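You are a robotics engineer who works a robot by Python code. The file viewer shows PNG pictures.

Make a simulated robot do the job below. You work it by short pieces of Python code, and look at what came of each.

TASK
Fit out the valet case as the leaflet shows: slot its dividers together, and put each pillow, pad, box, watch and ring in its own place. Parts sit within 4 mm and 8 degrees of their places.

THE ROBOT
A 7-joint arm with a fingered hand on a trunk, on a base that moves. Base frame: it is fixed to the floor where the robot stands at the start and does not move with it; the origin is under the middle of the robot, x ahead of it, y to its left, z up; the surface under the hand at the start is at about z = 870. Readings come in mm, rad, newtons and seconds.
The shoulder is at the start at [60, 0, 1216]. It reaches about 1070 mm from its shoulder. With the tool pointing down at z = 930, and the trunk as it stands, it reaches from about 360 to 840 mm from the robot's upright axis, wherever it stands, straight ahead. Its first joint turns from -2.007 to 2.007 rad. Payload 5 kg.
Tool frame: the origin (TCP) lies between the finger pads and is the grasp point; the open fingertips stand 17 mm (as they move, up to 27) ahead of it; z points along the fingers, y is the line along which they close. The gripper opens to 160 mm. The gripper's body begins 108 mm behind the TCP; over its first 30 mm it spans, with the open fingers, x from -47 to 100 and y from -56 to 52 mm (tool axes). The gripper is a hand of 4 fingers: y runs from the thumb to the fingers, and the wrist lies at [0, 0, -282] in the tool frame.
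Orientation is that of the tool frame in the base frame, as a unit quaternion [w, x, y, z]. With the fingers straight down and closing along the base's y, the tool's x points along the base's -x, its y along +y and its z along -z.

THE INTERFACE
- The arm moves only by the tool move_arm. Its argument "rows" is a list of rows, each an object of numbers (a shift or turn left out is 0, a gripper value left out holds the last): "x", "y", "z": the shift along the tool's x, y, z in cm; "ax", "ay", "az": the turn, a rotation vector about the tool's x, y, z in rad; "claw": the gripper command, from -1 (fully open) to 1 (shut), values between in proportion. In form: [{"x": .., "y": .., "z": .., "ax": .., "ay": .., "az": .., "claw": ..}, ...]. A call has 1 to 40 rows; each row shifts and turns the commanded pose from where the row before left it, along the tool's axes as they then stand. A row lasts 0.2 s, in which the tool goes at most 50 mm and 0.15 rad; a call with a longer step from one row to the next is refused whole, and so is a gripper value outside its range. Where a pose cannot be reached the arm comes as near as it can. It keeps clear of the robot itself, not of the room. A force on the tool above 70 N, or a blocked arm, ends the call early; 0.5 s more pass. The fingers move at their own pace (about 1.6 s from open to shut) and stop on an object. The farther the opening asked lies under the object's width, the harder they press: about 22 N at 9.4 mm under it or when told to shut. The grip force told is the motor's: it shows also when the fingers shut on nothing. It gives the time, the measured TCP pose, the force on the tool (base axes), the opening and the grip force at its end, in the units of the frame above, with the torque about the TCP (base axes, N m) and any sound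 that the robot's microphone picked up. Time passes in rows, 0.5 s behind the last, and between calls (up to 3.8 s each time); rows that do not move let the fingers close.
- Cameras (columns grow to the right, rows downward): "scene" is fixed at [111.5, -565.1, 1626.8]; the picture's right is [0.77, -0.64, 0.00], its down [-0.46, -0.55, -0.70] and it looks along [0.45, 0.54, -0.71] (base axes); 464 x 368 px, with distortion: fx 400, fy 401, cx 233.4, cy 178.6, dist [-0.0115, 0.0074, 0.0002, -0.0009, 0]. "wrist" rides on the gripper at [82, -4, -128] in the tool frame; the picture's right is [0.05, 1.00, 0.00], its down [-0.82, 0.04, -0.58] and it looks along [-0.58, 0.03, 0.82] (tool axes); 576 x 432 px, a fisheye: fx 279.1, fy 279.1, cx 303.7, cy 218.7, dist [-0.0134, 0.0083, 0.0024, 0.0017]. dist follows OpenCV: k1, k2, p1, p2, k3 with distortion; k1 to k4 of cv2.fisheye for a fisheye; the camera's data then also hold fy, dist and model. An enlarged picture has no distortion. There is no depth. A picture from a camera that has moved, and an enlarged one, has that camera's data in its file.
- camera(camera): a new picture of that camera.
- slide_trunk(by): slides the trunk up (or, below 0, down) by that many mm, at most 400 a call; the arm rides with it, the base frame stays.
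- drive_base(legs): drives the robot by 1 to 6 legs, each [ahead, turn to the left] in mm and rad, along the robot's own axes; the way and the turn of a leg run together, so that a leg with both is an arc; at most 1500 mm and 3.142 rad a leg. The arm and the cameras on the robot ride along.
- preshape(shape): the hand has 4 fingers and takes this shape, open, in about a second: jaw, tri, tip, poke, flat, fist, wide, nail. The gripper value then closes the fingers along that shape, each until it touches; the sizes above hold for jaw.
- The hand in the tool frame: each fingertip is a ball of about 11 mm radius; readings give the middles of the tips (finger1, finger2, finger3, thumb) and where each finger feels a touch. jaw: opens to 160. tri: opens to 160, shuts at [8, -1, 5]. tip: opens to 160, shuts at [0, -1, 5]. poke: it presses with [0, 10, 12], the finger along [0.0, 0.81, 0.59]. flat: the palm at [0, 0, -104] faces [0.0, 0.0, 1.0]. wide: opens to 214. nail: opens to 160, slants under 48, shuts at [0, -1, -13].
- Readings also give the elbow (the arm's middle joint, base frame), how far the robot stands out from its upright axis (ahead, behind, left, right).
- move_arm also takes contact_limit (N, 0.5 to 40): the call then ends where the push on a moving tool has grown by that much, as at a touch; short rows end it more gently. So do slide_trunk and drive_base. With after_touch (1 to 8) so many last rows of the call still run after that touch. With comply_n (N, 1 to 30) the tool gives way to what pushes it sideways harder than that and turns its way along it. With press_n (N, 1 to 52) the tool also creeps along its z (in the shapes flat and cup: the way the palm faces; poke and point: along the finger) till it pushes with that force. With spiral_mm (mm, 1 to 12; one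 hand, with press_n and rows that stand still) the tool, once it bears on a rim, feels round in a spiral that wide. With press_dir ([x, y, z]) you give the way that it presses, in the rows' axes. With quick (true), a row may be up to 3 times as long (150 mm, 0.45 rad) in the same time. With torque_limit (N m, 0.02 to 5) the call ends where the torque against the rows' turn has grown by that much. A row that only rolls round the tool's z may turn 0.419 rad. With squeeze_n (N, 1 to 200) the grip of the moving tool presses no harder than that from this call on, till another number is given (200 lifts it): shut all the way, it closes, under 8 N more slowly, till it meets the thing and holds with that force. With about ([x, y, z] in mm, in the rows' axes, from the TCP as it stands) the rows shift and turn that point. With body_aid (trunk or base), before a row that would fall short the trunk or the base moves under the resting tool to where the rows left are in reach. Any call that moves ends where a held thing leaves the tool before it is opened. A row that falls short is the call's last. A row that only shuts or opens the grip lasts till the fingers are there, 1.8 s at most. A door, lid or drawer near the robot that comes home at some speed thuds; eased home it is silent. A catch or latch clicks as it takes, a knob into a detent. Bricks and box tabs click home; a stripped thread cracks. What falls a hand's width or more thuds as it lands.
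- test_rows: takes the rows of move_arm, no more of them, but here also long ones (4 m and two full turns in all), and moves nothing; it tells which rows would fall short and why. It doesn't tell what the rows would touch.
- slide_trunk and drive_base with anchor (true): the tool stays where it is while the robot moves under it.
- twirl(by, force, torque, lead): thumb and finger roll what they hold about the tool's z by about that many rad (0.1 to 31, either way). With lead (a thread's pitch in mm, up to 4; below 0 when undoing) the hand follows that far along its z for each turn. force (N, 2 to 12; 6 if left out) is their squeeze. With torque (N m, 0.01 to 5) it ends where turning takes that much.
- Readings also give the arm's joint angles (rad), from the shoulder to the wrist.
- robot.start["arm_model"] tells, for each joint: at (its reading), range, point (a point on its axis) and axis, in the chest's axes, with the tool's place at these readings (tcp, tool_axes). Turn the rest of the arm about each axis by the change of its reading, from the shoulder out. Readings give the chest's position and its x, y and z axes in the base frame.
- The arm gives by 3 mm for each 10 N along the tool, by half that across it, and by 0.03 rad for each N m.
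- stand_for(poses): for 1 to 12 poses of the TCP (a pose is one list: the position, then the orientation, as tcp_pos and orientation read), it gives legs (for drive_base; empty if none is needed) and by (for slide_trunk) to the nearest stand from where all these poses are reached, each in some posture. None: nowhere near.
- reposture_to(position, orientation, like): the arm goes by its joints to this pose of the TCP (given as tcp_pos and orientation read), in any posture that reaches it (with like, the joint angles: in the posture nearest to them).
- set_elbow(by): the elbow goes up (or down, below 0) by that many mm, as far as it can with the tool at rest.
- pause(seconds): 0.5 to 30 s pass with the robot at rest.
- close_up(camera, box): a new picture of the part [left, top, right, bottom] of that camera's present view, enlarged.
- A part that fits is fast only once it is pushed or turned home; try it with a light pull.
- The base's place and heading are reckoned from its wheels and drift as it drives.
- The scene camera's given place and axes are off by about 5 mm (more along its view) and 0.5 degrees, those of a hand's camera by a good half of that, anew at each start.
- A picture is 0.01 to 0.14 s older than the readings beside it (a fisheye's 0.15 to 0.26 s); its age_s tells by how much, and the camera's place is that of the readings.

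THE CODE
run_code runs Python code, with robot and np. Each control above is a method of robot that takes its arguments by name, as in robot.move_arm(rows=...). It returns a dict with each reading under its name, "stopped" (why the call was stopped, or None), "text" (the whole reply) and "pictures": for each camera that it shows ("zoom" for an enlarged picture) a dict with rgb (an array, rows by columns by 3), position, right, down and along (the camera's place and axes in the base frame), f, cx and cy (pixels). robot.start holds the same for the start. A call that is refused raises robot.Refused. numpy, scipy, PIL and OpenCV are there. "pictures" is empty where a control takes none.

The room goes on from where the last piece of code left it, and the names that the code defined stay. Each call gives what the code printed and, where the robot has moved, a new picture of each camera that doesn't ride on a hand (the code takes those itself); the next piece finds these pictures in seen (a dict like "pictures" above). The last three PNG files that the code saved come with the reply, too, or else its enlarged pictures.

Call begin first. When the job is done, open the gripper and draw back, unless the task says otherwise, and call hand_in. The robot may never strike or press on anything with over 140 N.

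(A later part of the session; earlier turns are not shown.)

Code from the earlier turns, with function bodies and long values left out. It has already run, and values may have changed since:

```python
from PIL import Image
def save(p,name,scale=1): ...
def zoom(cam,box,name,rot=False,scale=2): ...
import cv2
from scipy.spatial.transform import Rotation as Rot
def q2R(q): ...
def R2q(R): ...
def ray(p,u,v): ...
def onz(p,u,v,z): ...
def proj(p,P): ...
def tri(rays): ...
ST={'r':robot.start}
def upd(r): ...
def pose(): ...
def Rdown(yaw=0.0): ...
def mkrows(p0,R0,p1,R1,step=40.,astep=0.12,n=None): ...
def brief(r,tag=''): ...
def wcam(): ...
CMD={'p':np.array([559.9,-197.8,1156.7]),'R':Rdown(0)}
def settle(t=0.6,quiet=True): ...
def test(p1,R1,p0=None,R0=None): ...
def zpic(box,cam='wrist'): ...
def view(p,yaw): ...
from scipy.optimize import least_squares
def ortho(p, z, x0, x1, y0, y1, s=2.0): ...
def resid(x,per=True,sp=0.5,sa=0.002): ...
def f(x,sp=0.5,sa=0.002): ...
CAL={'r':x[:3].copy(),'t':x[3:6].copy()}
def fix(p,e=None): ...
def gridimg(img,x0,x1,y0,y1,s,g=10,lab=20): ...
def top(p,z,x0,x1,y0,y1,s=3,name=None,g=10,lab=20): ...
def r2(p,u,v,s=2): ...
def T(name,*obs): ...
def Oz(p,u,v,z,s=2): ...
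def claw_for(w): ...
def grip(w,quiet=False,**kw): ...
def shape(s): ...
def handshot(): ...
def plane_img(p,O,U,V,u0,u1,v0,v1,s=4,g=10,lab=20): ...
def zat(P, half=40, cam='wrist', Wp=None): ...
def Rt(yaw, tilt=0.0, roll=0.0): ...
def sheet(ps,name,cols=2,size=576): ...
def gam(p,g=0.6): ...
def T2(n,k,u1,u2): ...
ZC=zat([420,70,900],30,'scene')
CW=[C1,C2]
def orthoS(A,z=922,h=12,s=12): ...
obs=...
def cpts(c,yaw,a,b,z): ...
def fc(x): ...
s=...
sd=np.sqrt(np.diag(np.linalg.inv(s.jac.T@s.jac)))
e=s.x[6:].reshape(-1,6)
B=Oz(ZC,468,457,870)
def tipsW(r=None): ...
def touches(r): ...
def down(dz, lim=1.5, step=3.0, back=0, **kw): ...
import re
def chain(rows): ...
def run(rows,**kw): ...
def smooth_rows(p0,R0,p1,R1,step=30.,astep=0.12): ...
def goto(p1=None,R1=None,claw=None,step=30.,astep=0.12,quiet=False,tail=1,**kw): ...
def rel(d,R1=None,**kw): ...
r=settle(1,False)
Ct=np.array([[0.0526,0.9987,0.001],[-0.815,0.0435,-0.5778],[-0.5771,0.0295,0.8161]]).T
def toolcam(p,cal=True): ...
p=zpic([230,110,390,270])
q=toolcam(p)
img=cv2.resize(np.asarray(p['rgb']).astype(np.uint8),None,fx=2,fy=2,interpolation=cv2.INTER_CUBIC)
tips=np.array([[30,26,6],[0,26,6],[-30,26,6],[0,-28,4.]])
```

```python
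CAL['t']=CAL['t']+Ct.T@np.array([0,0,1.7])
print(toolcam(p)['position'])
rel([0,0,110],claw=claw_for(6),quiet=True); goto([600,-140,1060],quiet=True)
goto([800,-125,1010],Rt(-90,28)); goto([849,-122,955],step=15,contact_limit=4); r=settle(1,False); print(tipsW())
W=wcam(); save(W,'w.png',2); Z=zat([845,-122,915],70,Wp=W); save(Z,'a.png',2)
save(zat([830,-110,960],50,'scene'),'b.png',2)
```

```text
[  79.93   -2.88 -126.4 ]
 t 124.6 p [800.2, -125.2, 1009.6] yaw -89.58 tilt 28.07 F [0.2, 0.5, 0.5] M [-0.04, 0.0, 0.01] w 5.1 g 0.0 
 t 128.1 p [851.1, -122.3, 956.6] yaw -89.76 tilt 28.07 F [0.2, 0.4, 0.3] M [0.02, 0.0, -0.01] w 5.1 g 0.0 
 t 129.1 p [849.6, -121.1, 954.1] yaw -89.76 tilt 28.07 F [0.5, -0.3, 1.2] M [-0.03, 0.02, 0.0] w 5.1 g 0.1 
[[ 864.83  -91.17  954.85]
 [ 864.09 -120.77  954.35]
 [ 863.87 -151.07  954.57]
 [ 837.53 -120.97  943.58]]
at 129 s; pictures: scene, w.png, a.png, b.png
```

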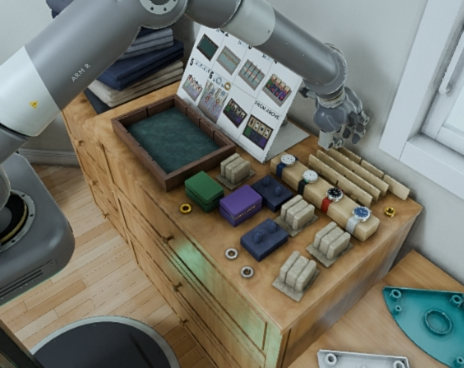

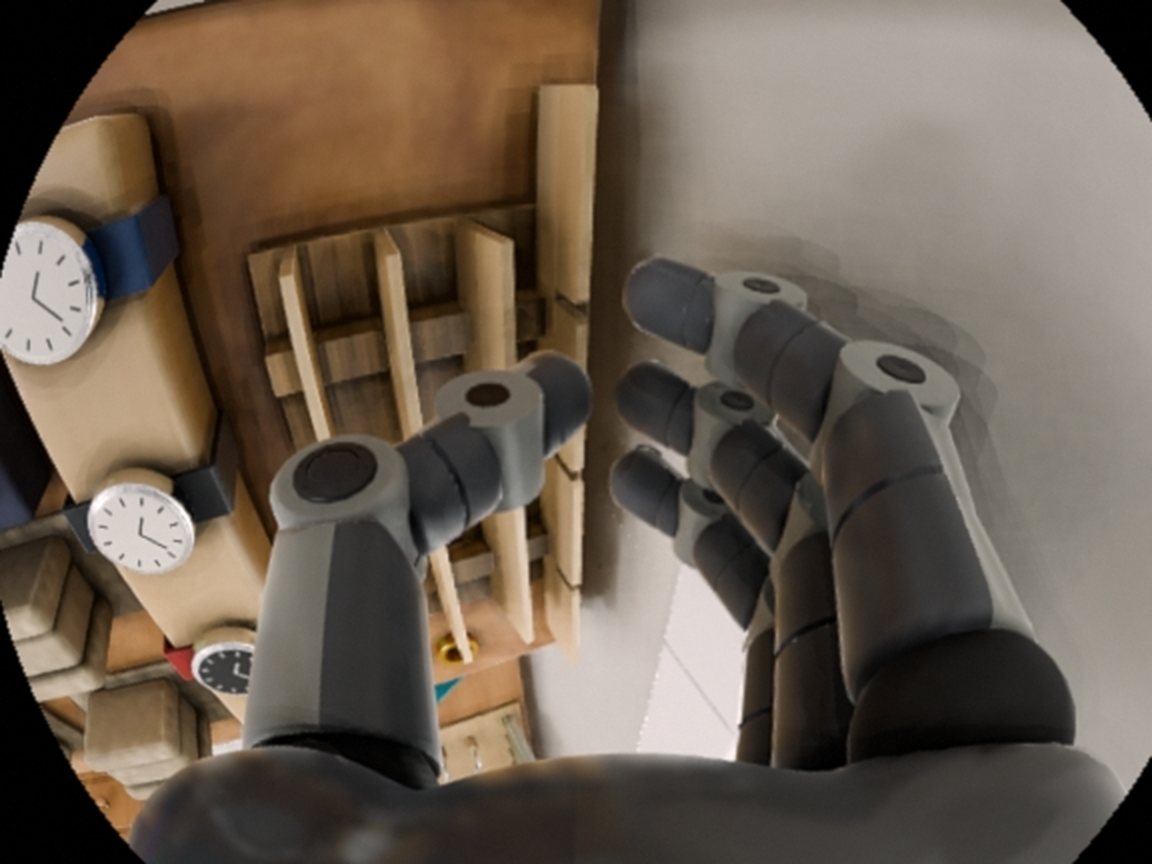

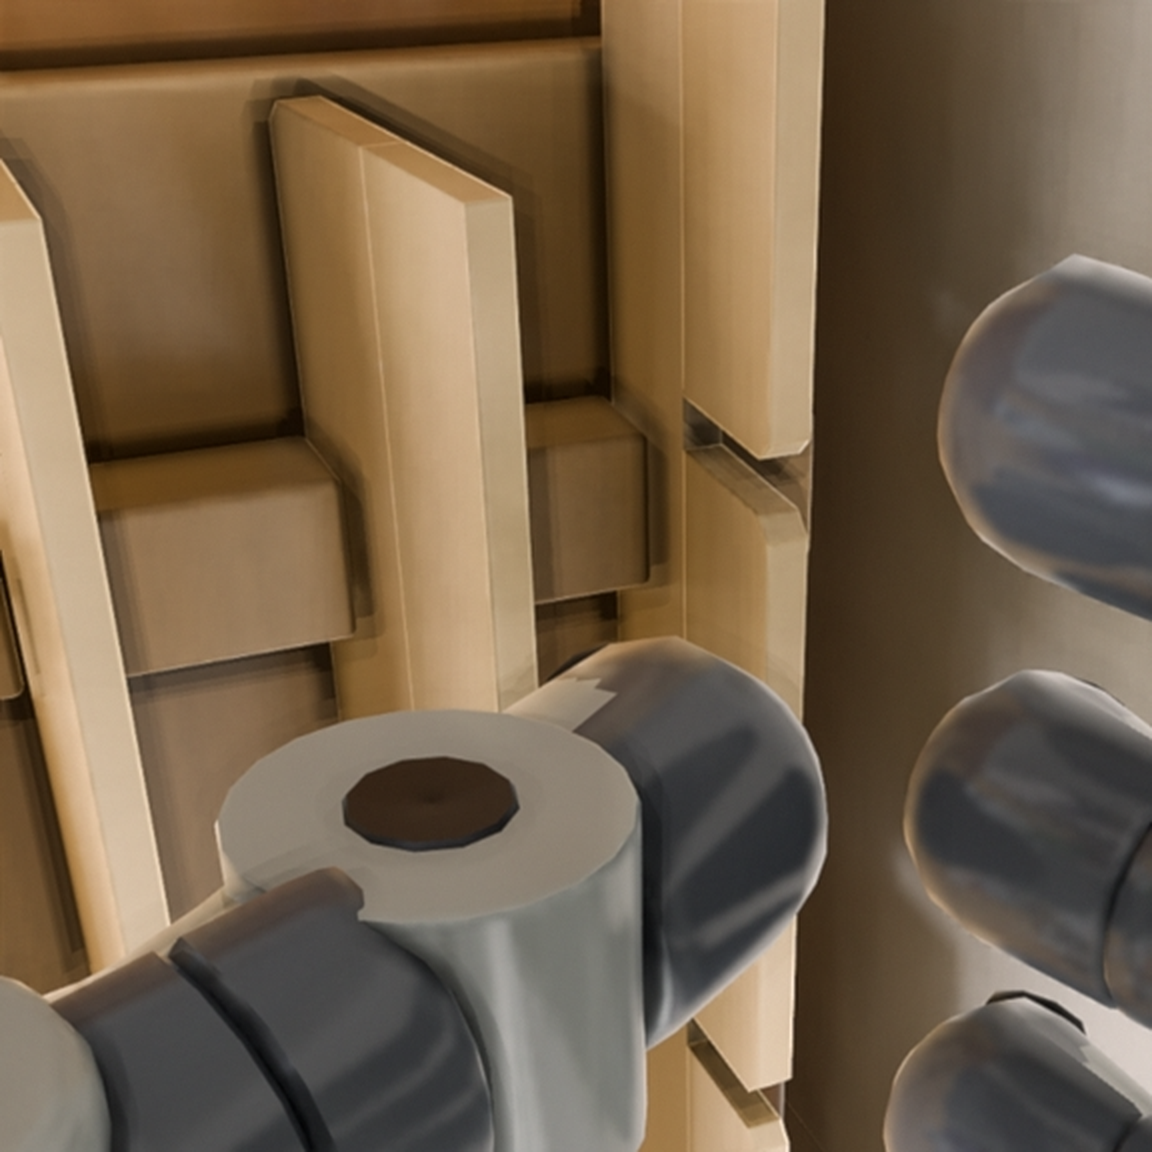

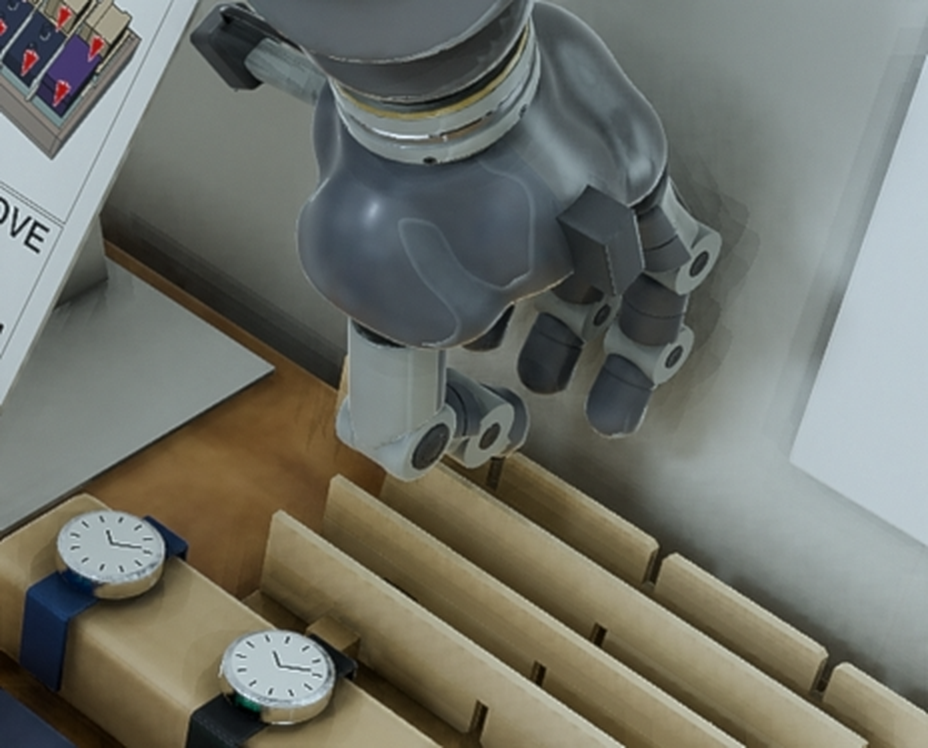

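```python
print(Oz(Z,466,204,911.8),Oz(Z,512,196,911.8),Oz(Z,772,456,911),Oz(Z,808,443,911))
rel([1,0,-10],quiet=True)
r=down(14,1.2,1.5); print(tipsW())
r=settle(1,False); print([l for l in r['text'].split('\n') if 'mean' in l],touches(r))
if r['tcp_pos'][2]>931:
    dn=(CMD['R'].T@[0,0,-1.]).tolist()
    r=run(mkrows(CMD['p'],CMD['R'],CMD['p']+[0,-20,0],CMD['R'],2.5),press_n=1.5,press_dir=dn); brief(r); print(touches(r))
W=wcam(); save(W,'w.png',2)
```

```text
[837.11 -89.   911.8 ] [840.77 -88.7  911.8 ] [ 863.84 -112.91  911.  ] [ 867.35 -112.19  911.  ]
 t 132.3 p [850.7, -123.9, 936.2] yaw -89.76 tilt 28.07 F [-0.6, 0.9, 0.3] M [-0.02, -0.01, -0.01] w 5.0 g 0.0 STOP stopped in row 9: the force on the tool changed by as much as was asked; the commanded pose now lies on the row's line, as far along as the tool got
   ['touch: [-, -, -, [5.0, -22.4, 15.8]]']
[[ 865.93  -93.97  936.95]
 [ 865.19 -123.57  936.45]
 [ 864.97 -153.87  936.67]
 [ 839.96 -123.77  925.94]]
 t 133.3 p [850.9, -123.9, 936.7] yaw -89.76 tilt 28.07 F [0.6, -0.3, 1.6] M [0.0, -0.03, 0.01] w 4.5 g 0.0 
['mean force: [0.24, -0.19, 0.54]'] ['touch: [-, -, -, [6.6, -21.4, 15.8]]']
 t 135.4 p [850.8, -143.2, 935.1] yaw -89.76 tilt 28.07 F [0.1, 1.3, 1.0] M [-0.01, 0.02, 0.02] w 5.9 g 0.0 
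['touch: [-, -, -, [0.4, -22.0, 13.6]]']
at 135 s; pictures: scene, w.png
```

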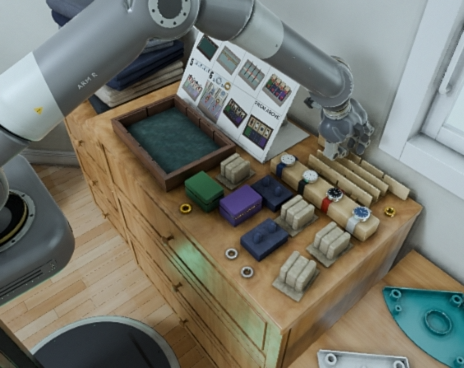

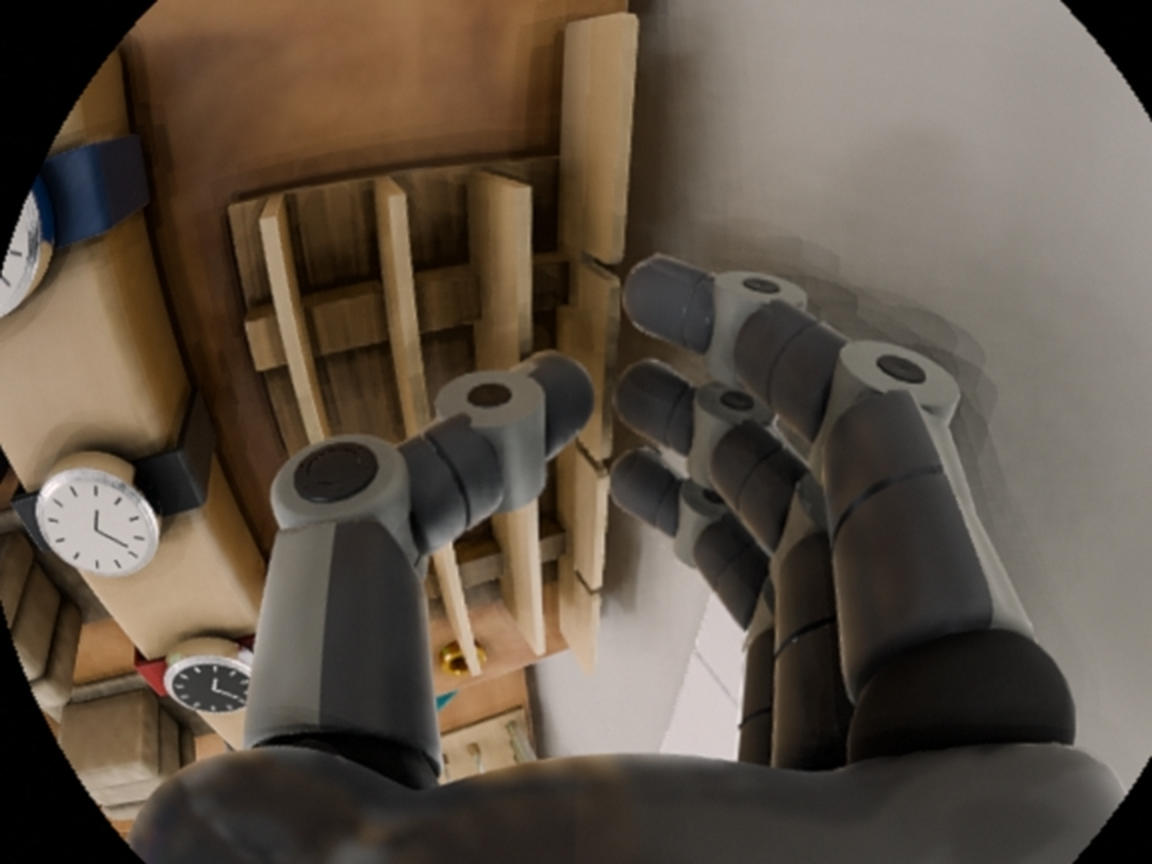

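```python
rel([0,0,25],quiet=True); goto([780,-160,1020],quiet=True); goto([760,-160,1020],Rt(0,35),quiet=True)
R=Rt(0,35); f1=np.array([30,14,6.])
tgt=np.array([838.9,-70,913.])-R@f1; print(tgt)
goto(tgt+[-20,-30,40],quiet=True); goto(tgt+[0,0,22],step=15,contact_limit=3); r=settle(1,False); print(tipsW())
W=wcam(); save(W,'w.png',2)
save(zat([840,-80,930],40,'scene'),'b.png',2)
```

```text
[860.03 -84.   935.12]
 t 146.1 p [859.4, -85.0, 956.3] yaw 0.01 tilt 35.02 F [0.6, 0.2, 0.3] M [0.0, 0.02, 0.04] w 5.2 g 0.0 
 t 147.1 p [859.4, -84.9, 956.4] yaw 0.01 tilt 35.02 F [-0.6, -0.4, -0.5] M [0.0, -0.01, 0.03] w 5.2 g 0.1 
[[ 838.59  -71.14  933.91]
 [ 862.94  -72.04  950.74]
 [ 887.64  -72.12  968.3 ]
 [ 861.75 -100.02  953.5 ]]
at 147 s; pictures: scene, w.png, b.png
```

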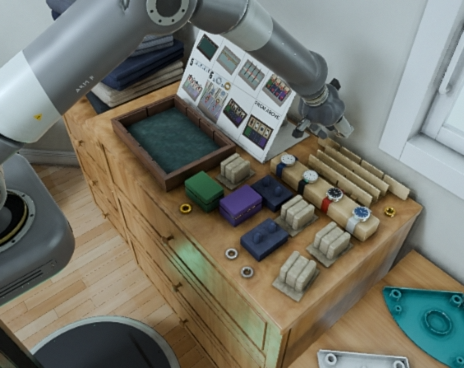

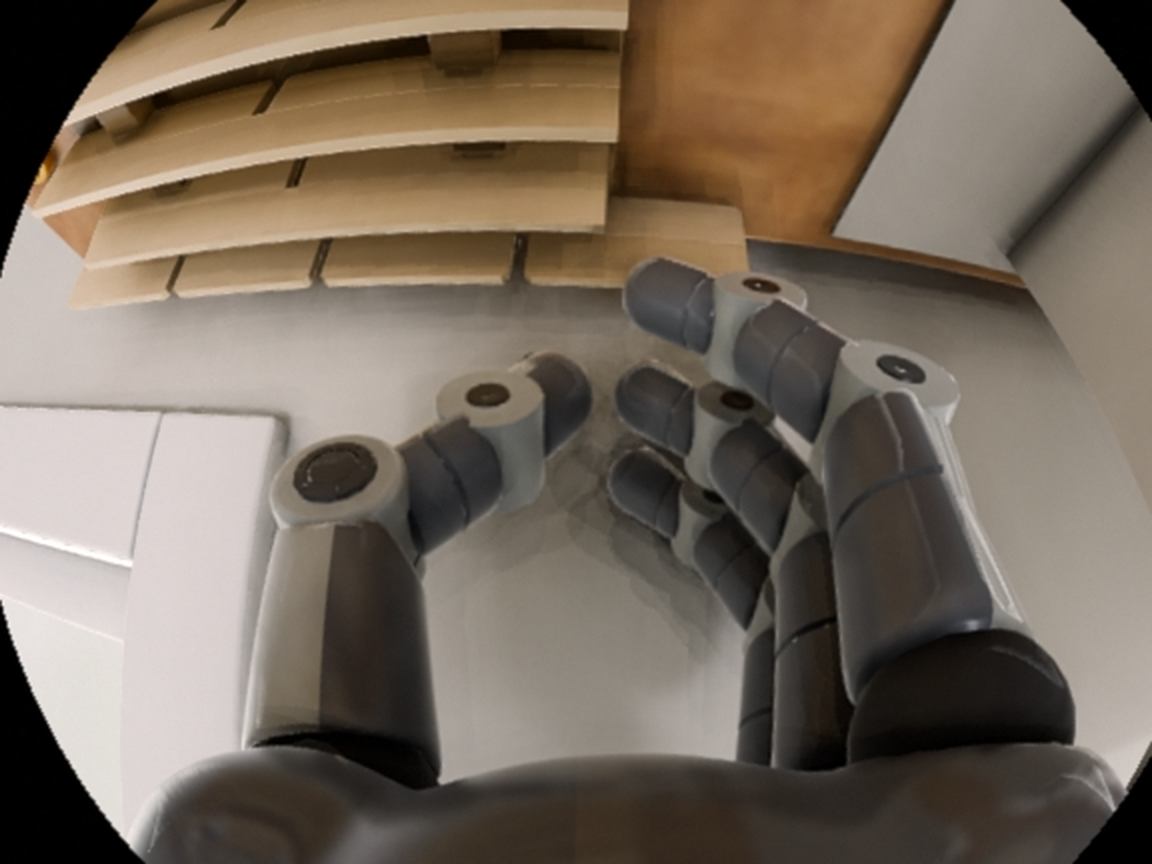

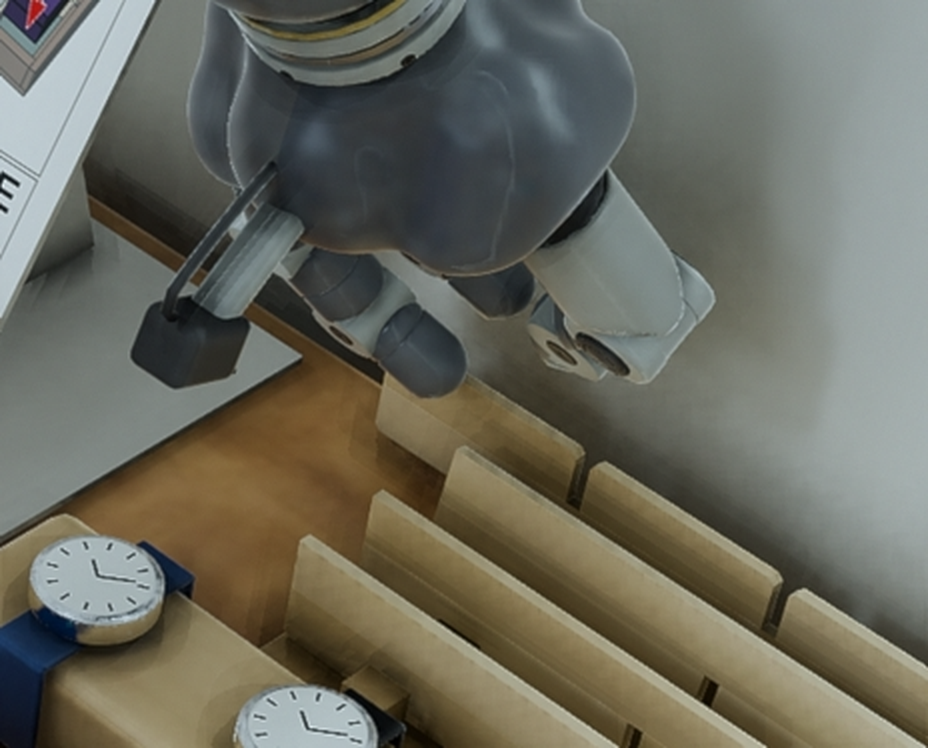

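```python
r=down(21,2,2)
if not r['stopped']:
    r=run(mkrows(CMD['p'],CMD['R'],CMD['p']+[0,-35,0],CMD['R'],3),contact_limit=3); brief(r); print(touches(r)); print(tipsW())
W=wcam(); save(W,'w.png',2)
save(zat([830,-200,910],55,'scene'),'b.png',2)
```

```text
t 149.6 p [859.2, -85.1, 934.8] yaw 0.01 tilt 35.02 F [0.3, -0.2, -0.2] M [-0.03, 0.0, -0.01] w 5.2 g 0.1 
   []
 t 152.4 p [860.6, -119.6, 935.3] yaw 0.01 tilt 35.02 F [-0.6, -0.2, -1.1] M [0.01, 0.02, 0.0] w 5.3 g 0.1 
[]
[[ 839.79 -105.84  912.81]
 [ 864.14 -106.74  929.64]
 [ 888.84 -106.82  947.2 ]
 [ 862.95 -134.72  932.4 ]]
at 152 s; pictures: scene, w.png, b.png
```

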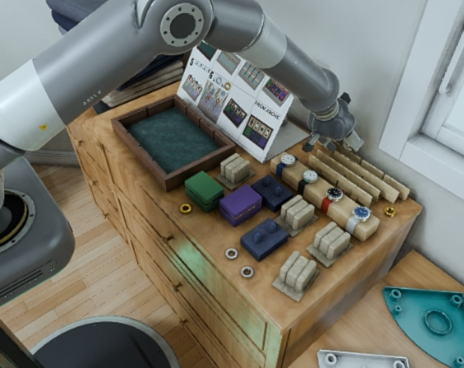

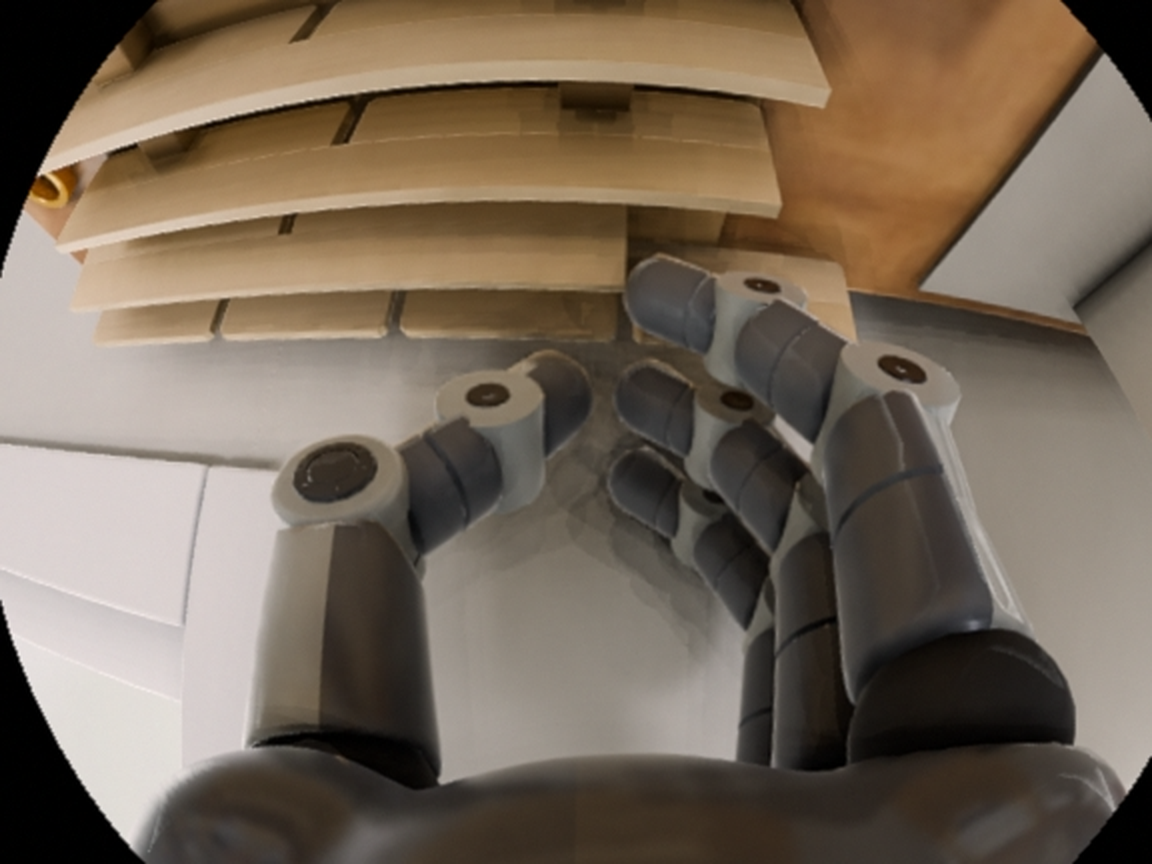

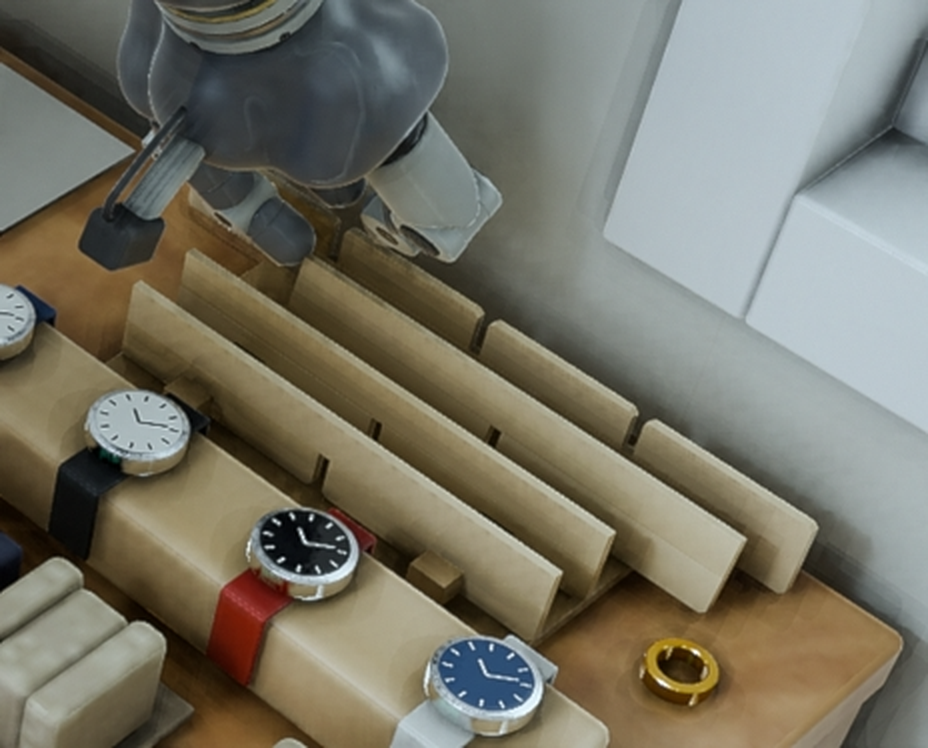

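```python
r=run(mkrows(CMD['p'],CMD['R'],CMD['p']+[-1,-36,0],CMD['R'],3),contact_limit=3); brief(r); print(touches(r)); print(tipsW())
rel([0,6,0],quiet=True); rel([-5,0,30],step=15,quiet=True); goto([770,-160,1020],quiet=True); goto([780,-150,1020],Rt(-90,27),quiet=True)
grip(12)
goto([850,-134,960],step=20); r=settle(1,False)
W=wcam(); save(W,'w.png',2); Z=zat([850,-135,912],70,Wp=W); save(Z,'a.png',2)
save(zat([830,-220,910],55,'scene'),'b.png',2)
```

```text
t 155.5 p [858.1, -155.6, 933.9] yaw 0.01 tilt 35.02 F [0.0, -0.5, -0.3] M [-0.01, 0.03, 0.01] w 5.3 g 0.0 
[]
[[ 837.29 -141.84  911.41]
 [ 861.64 -142.74  928.24]
 [ 886.34 -142.82  945.8 ]
 [ 860.45 -170.72  931.  ]]
 t 164.7 p [780.3, -150.0, 1017.9] yaw -89.69 tilt 26.64 F [0.8, -0.9, -0.2] M [0.01, -0.05, -0.05] w 10.5 g 0.0 
   tips [[30.8, 16.4, 7.2], [0.1, 15.9, 6.8], [-29.9, 15.6, 6.0], [-0.1, -18.3, 4.0]] []
 t 166.8 p [849.1, -134.9, 956.8] yaw -89.69 tilt 26.64 F [1.2, -0.8, 1.1] M [-0.01, 0.0, 0.0] w 10.6 g 0.0 
 t 167.8 p [849.0, -135.1, 956.7] yaw -89.69 tilt 26.64 F [-0.6, -0.3, 0.2] M [-0.02, -0.03, 0.0] w 10.6 g 0.1
at 168 s; pictures: scene, w.png, a.png, b.png
```

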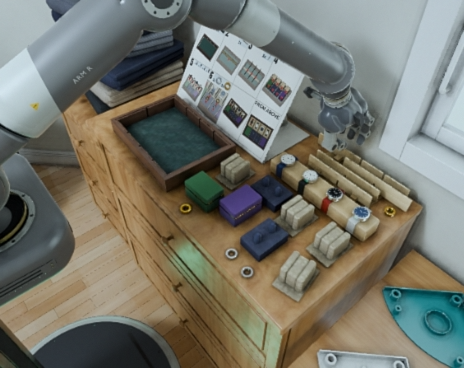

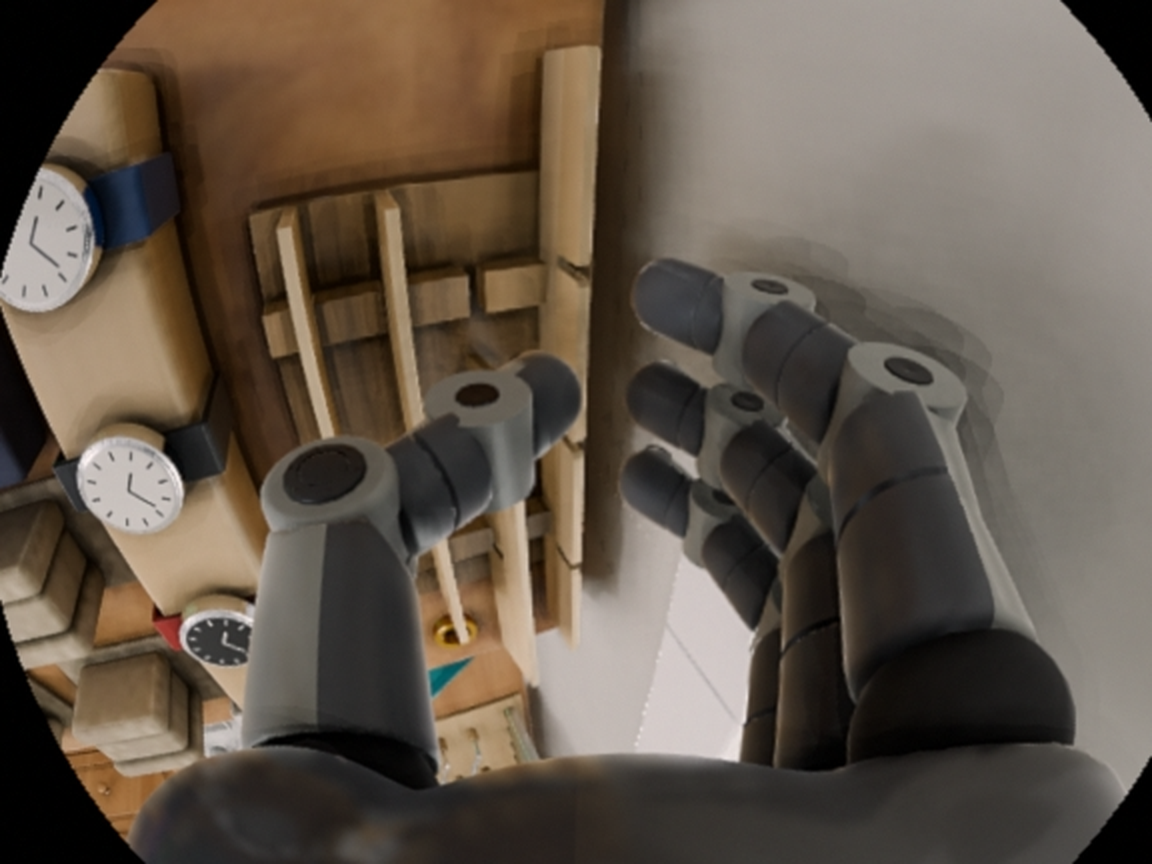

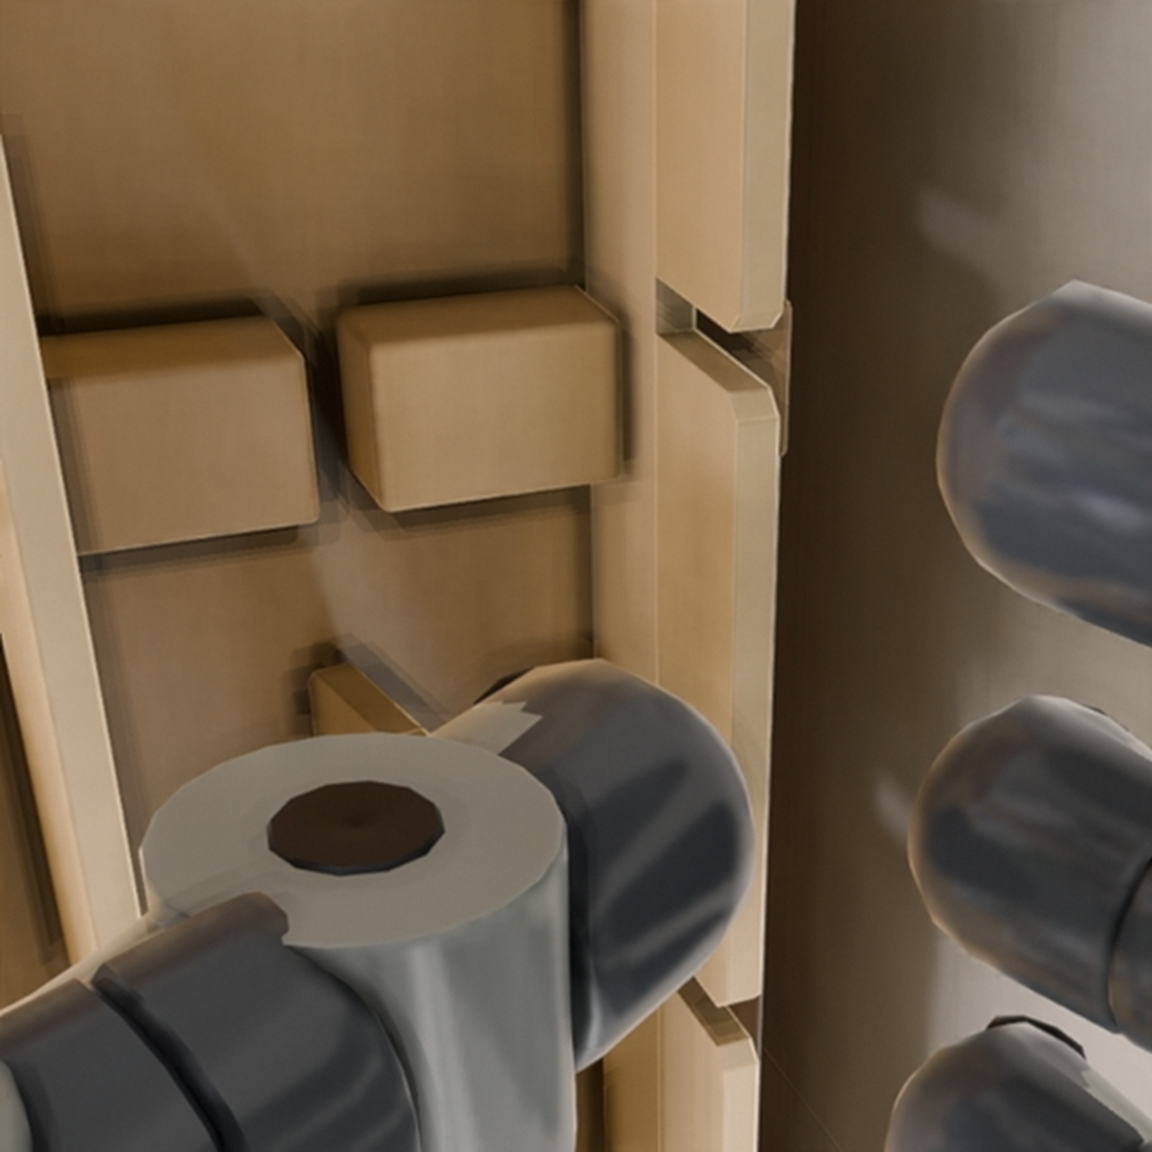

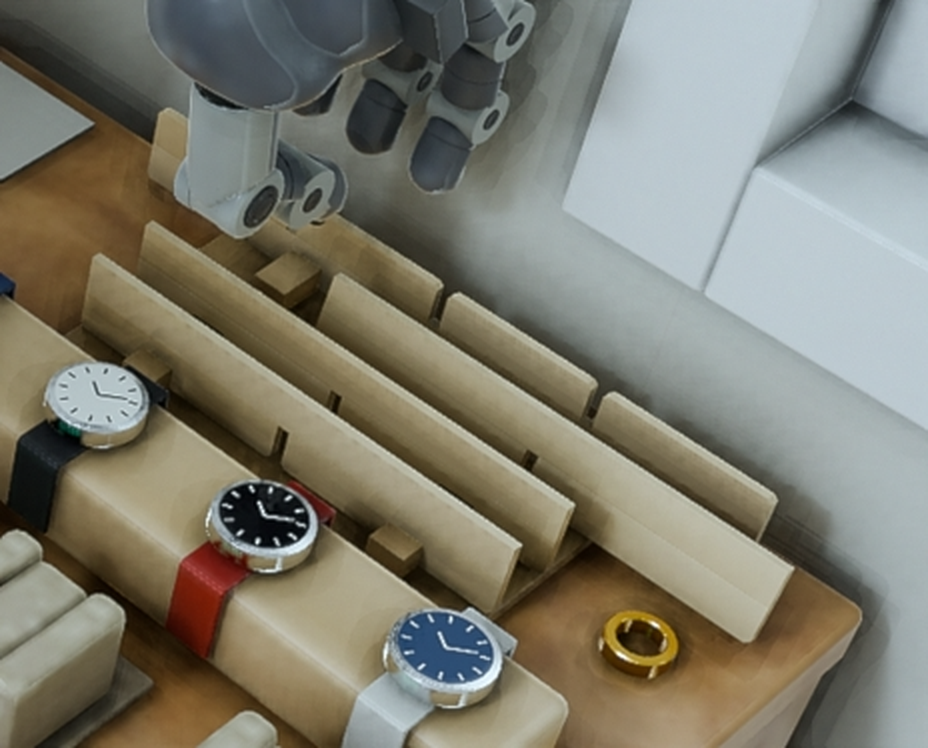

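```python
def meanF(t=1.):
    r=settle(t); m=re.search(r'mean force: (\[.*\])',r['text']); return np.array(eval(m.group(1)))
def line(d,step=1.5,lim=1.5,R1=None,quiet=False,**kw):
    rows=mkrows(CMD['p'],CMD['R'],CMD['p']+np.array(d,float),CMD['R'] if R1 is None else R1,step,0.02)
    r=run(rows[:40],contact_limit=lim,**kw)
    if not quiet: brief(r); print('  ',touches(r))
    return r
grip(7); goto([852,-137,945],Rt(-90,20),step=10,contact_limit=3); print(meanF())
r=line([16,0,0],1.0,1.2); print(meanF(),ST['r']['tcp_pos'],CMD['p'])
if r['stopped']: rel([-4,0,0])
```

```text
t 168.7 p [849.0, -135.1, 956.6] yaw -89.69 tilt 26.64 F [-0.3, 0.3, -0.4] M [-0.01, -0.02, -0.04] w 8.1 g 0.1 
   tips [[29.8, 14.3, 7.8], [-0.3, 13.4, 5.7], [-29.8, 15.2, 6.7], [0.0, -15.7, 3.0]] []
 t 170.0 p [850.6, -136.9, 943.4] yaw -89.61 tilt 20.13 F [0.0, 1.0, -0.8] M [0.0, -0.01, 0.01] w 8.0 g 0.0 
[-0.11 -0.09  0.03]
 t 174.1 p [862.8, -137.9, 942.2] yaw -89.63 tilt 20.04 F [-1.6, 0.7, -0.8] M [0.01, -0.04, 0.02] w 7.6 g 0.1 STOP stopped in row 13: the force on the tool changed by as much as was asked; the commanded pose now lies on the row's line, as far along as the tool got
   ['touch: [[30.5, 63.5, -43.8], [0.5, 63.0, -45.3], -, -]']
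[-0.38  0.03  0.13] [863.0, -137.8, 942.1] [ 862.8 -137.   945. ]
 t 175.6 p [856.8, -137.8, 943.1] yaw -89.69 tilt 20.03 F [0.7, -0.5, -0.4] M [-0.01, 0.0, 0.01] w 7.6 g 0.1
at 176 s; pictures: scene
```

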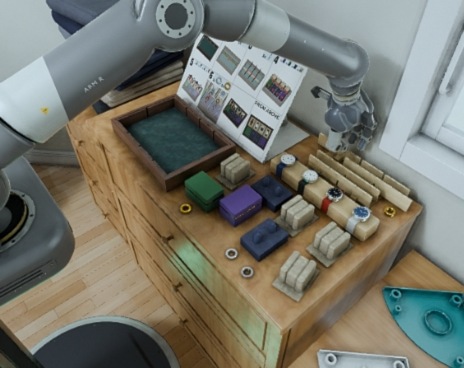

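```python
CMD['p']=CMD['p']+[-1.7,-0.8,-2.1]
goto([862.8,-137.5,930],Rt(-90,22),step=5,contact_limit=2); r=settle(1,False); print(tipsW())
r=line([0,0,-21.5],1.5,1.5); print(meanF()); print(tipsW(),touches(ST['r']))
W=wcam(); Z=zat([860,-135,908],80,Wp=W); save(Z,'a.png',2)
save(zat([850,-140,915],35,'scene'),'b.png',2)
```

```text
t 177.1 p [863.7, -137.8, 930.5] yaw -89.73 tilt 21.76 F [-0.8, -0.4, -0.1] M [-0.01, 0.0, 0.01] w 7.8 g 0.0 
 t 178.1 p [863.6, -137.8, 930.5] yaw -89.73 tilt 21.76 F [-0.3, 1.2, -0.6] M [0.02, -0.03, 0.0] w 7.8 g 0.1 
[[ 878.52 -107.14  930.52]
 [ 879.07 -138.44  930.32]
 [ 880.32 -167.54  929.98]
 [ 850.34 -138.07  920.57]]
 t 181.6 p [863.5, -137.6, 912.6] yaw -89.74 tilt 21.68 F [-1.1, 0.1, -0.5] M [0.03, -0.02, 0.02] w 7.4 g 0.0 STOP stopped in row 15: the force on the tool changed by as much as was asked; the commanded pose now lies on the row's line, as far along as the tool got
   ['touch: [[30.1, 61.7, -44.0], [0.0, 63.0, -44.5], -, -]']
[-0.41  0.05  0.1 ]
[[ 879.24 -108.04  910.28]
 [ 879.17 -138.24  912.42]
 [ 880.42 -167.34  912.08]
 [ 850.44 -137.87  902.67]] ['touch: [-, [-0.1, 61.7, -44.3], -, [5.7, -18.1, 18.9]]']
at 183 s; pictures: scene, a.png, b.png
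```

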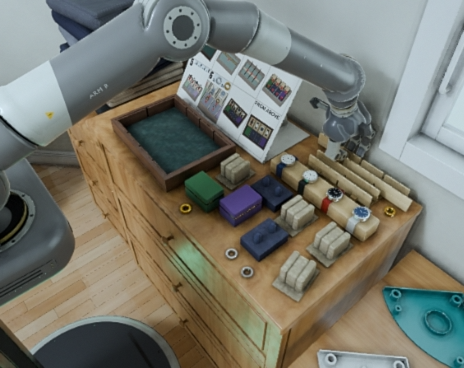

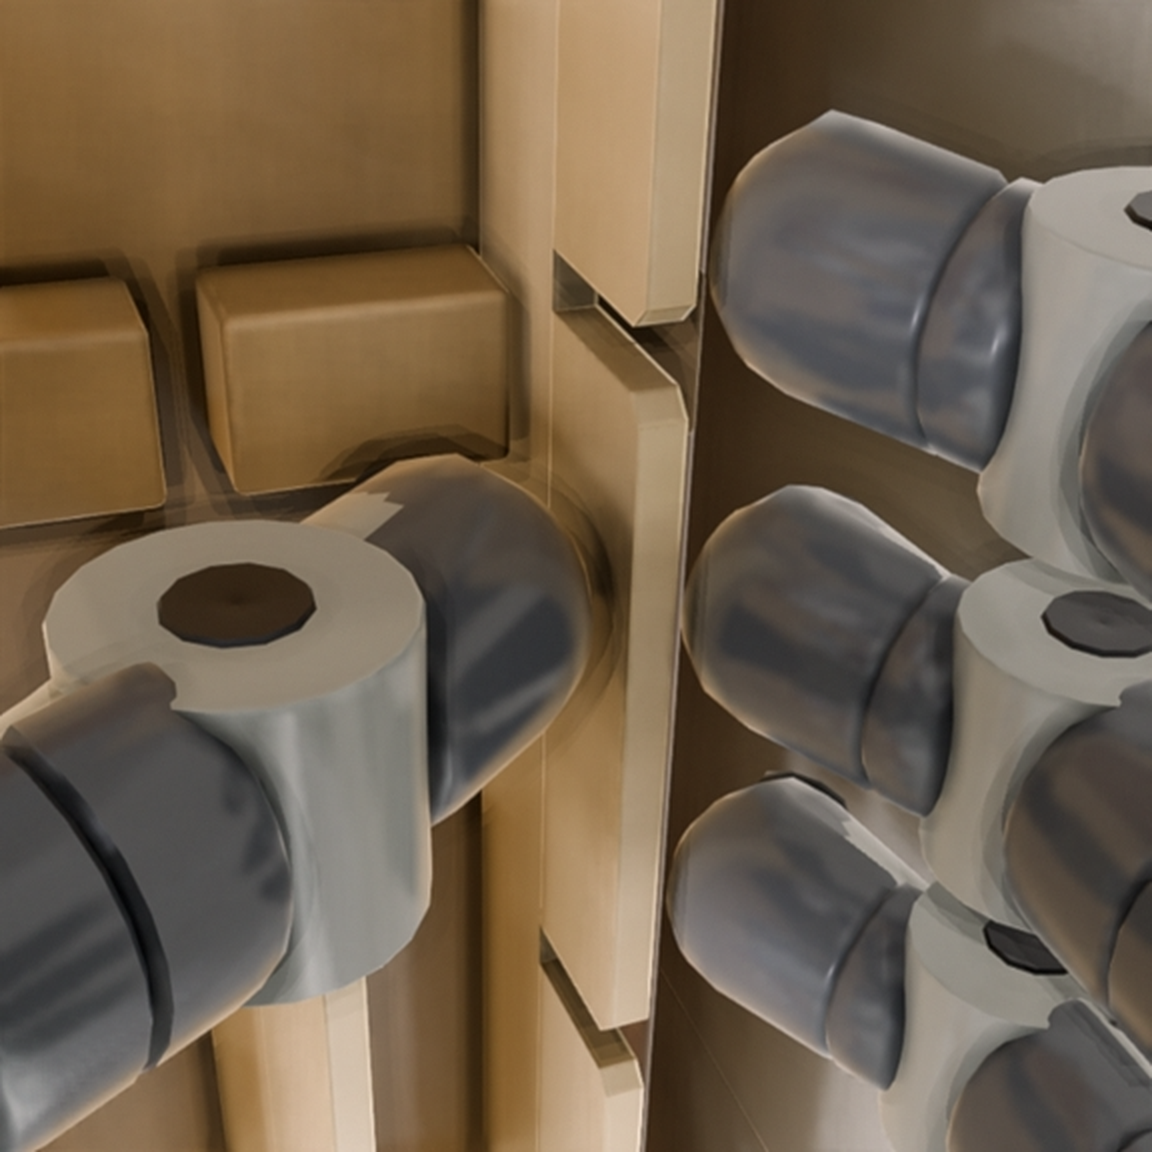

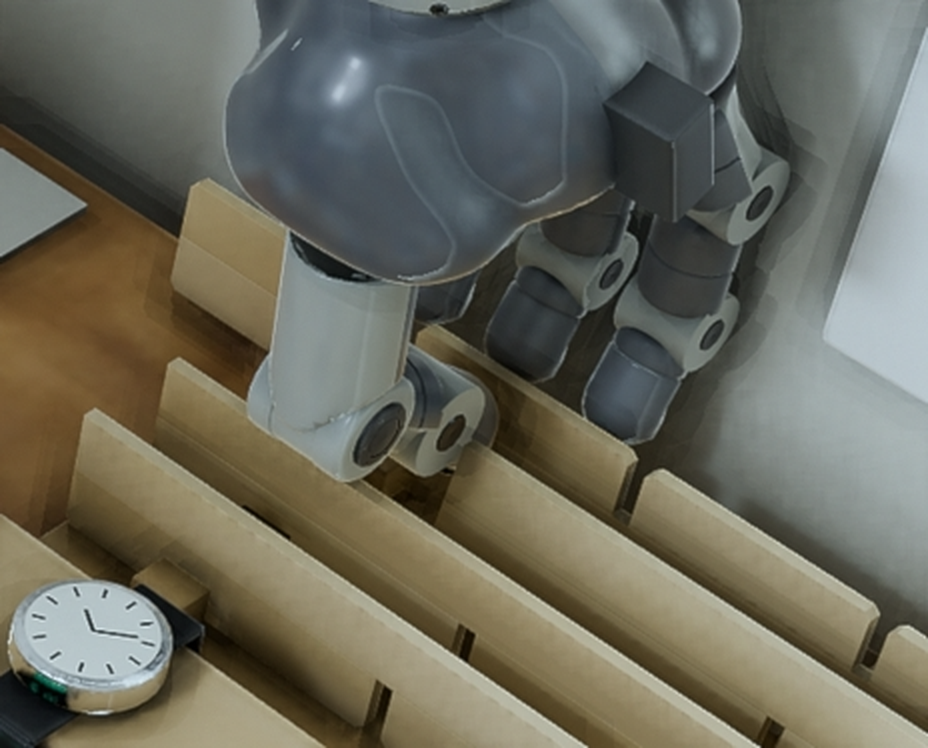

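```python
CMD['p']=np.array([863.3,-137.7,912.5])
line([-1.5,0,1],1,2,quiet=True); r=line([0,-5.5,0],1,2); 
r=line([-1.5,0,0],0.7,2,R1=Rt(-90,20)); print(meanF())
r=line([0,0,-5],1,1.5); print(meanF()); print(tipsW(),touches(ST['r']))
W=wcam(); Z=zat([860,-135,908],80,Wp=W); save(Z,'a.png',2)
save(zat([850,-140,915],35,'scene'),'b.png',2)
```

```text
t 184.9 p [863.5, -143.9, 914.2] yaw -89.73 tilt 21.76 F [0.0, 0.4, 0.0] M [0.01, -0.01, 0.0] w 7.5 g 0.1 
   []
 t 185.9 p [861.5, -143.6, 912.8] yaw -89.63 tilt 20.04 F [-1.0, -0.1, -0.2] M [0.01, 0.01, 0.02] w 7.5 g 0.1 
   []
[0.04 0.04 0.25]
 t 188.2 p [861.8, -143.6, 909.3] yaw -89.63 tilt 20.04 F [0.1, 0.1, -0.8] M [-0.01, 0.02, -0.01] w 7.5 g 0.1 
   []
[0.11 0.28 0.01]
[[ 877.01 -113.12  909.32]
 [ 877.06 -144.22  908.86]
 [ 878.33 -173.32  908.53]
 [ 848.04 -143.9   899.98]] []
at 189 s; pictures: scene, a.png, b.png
```

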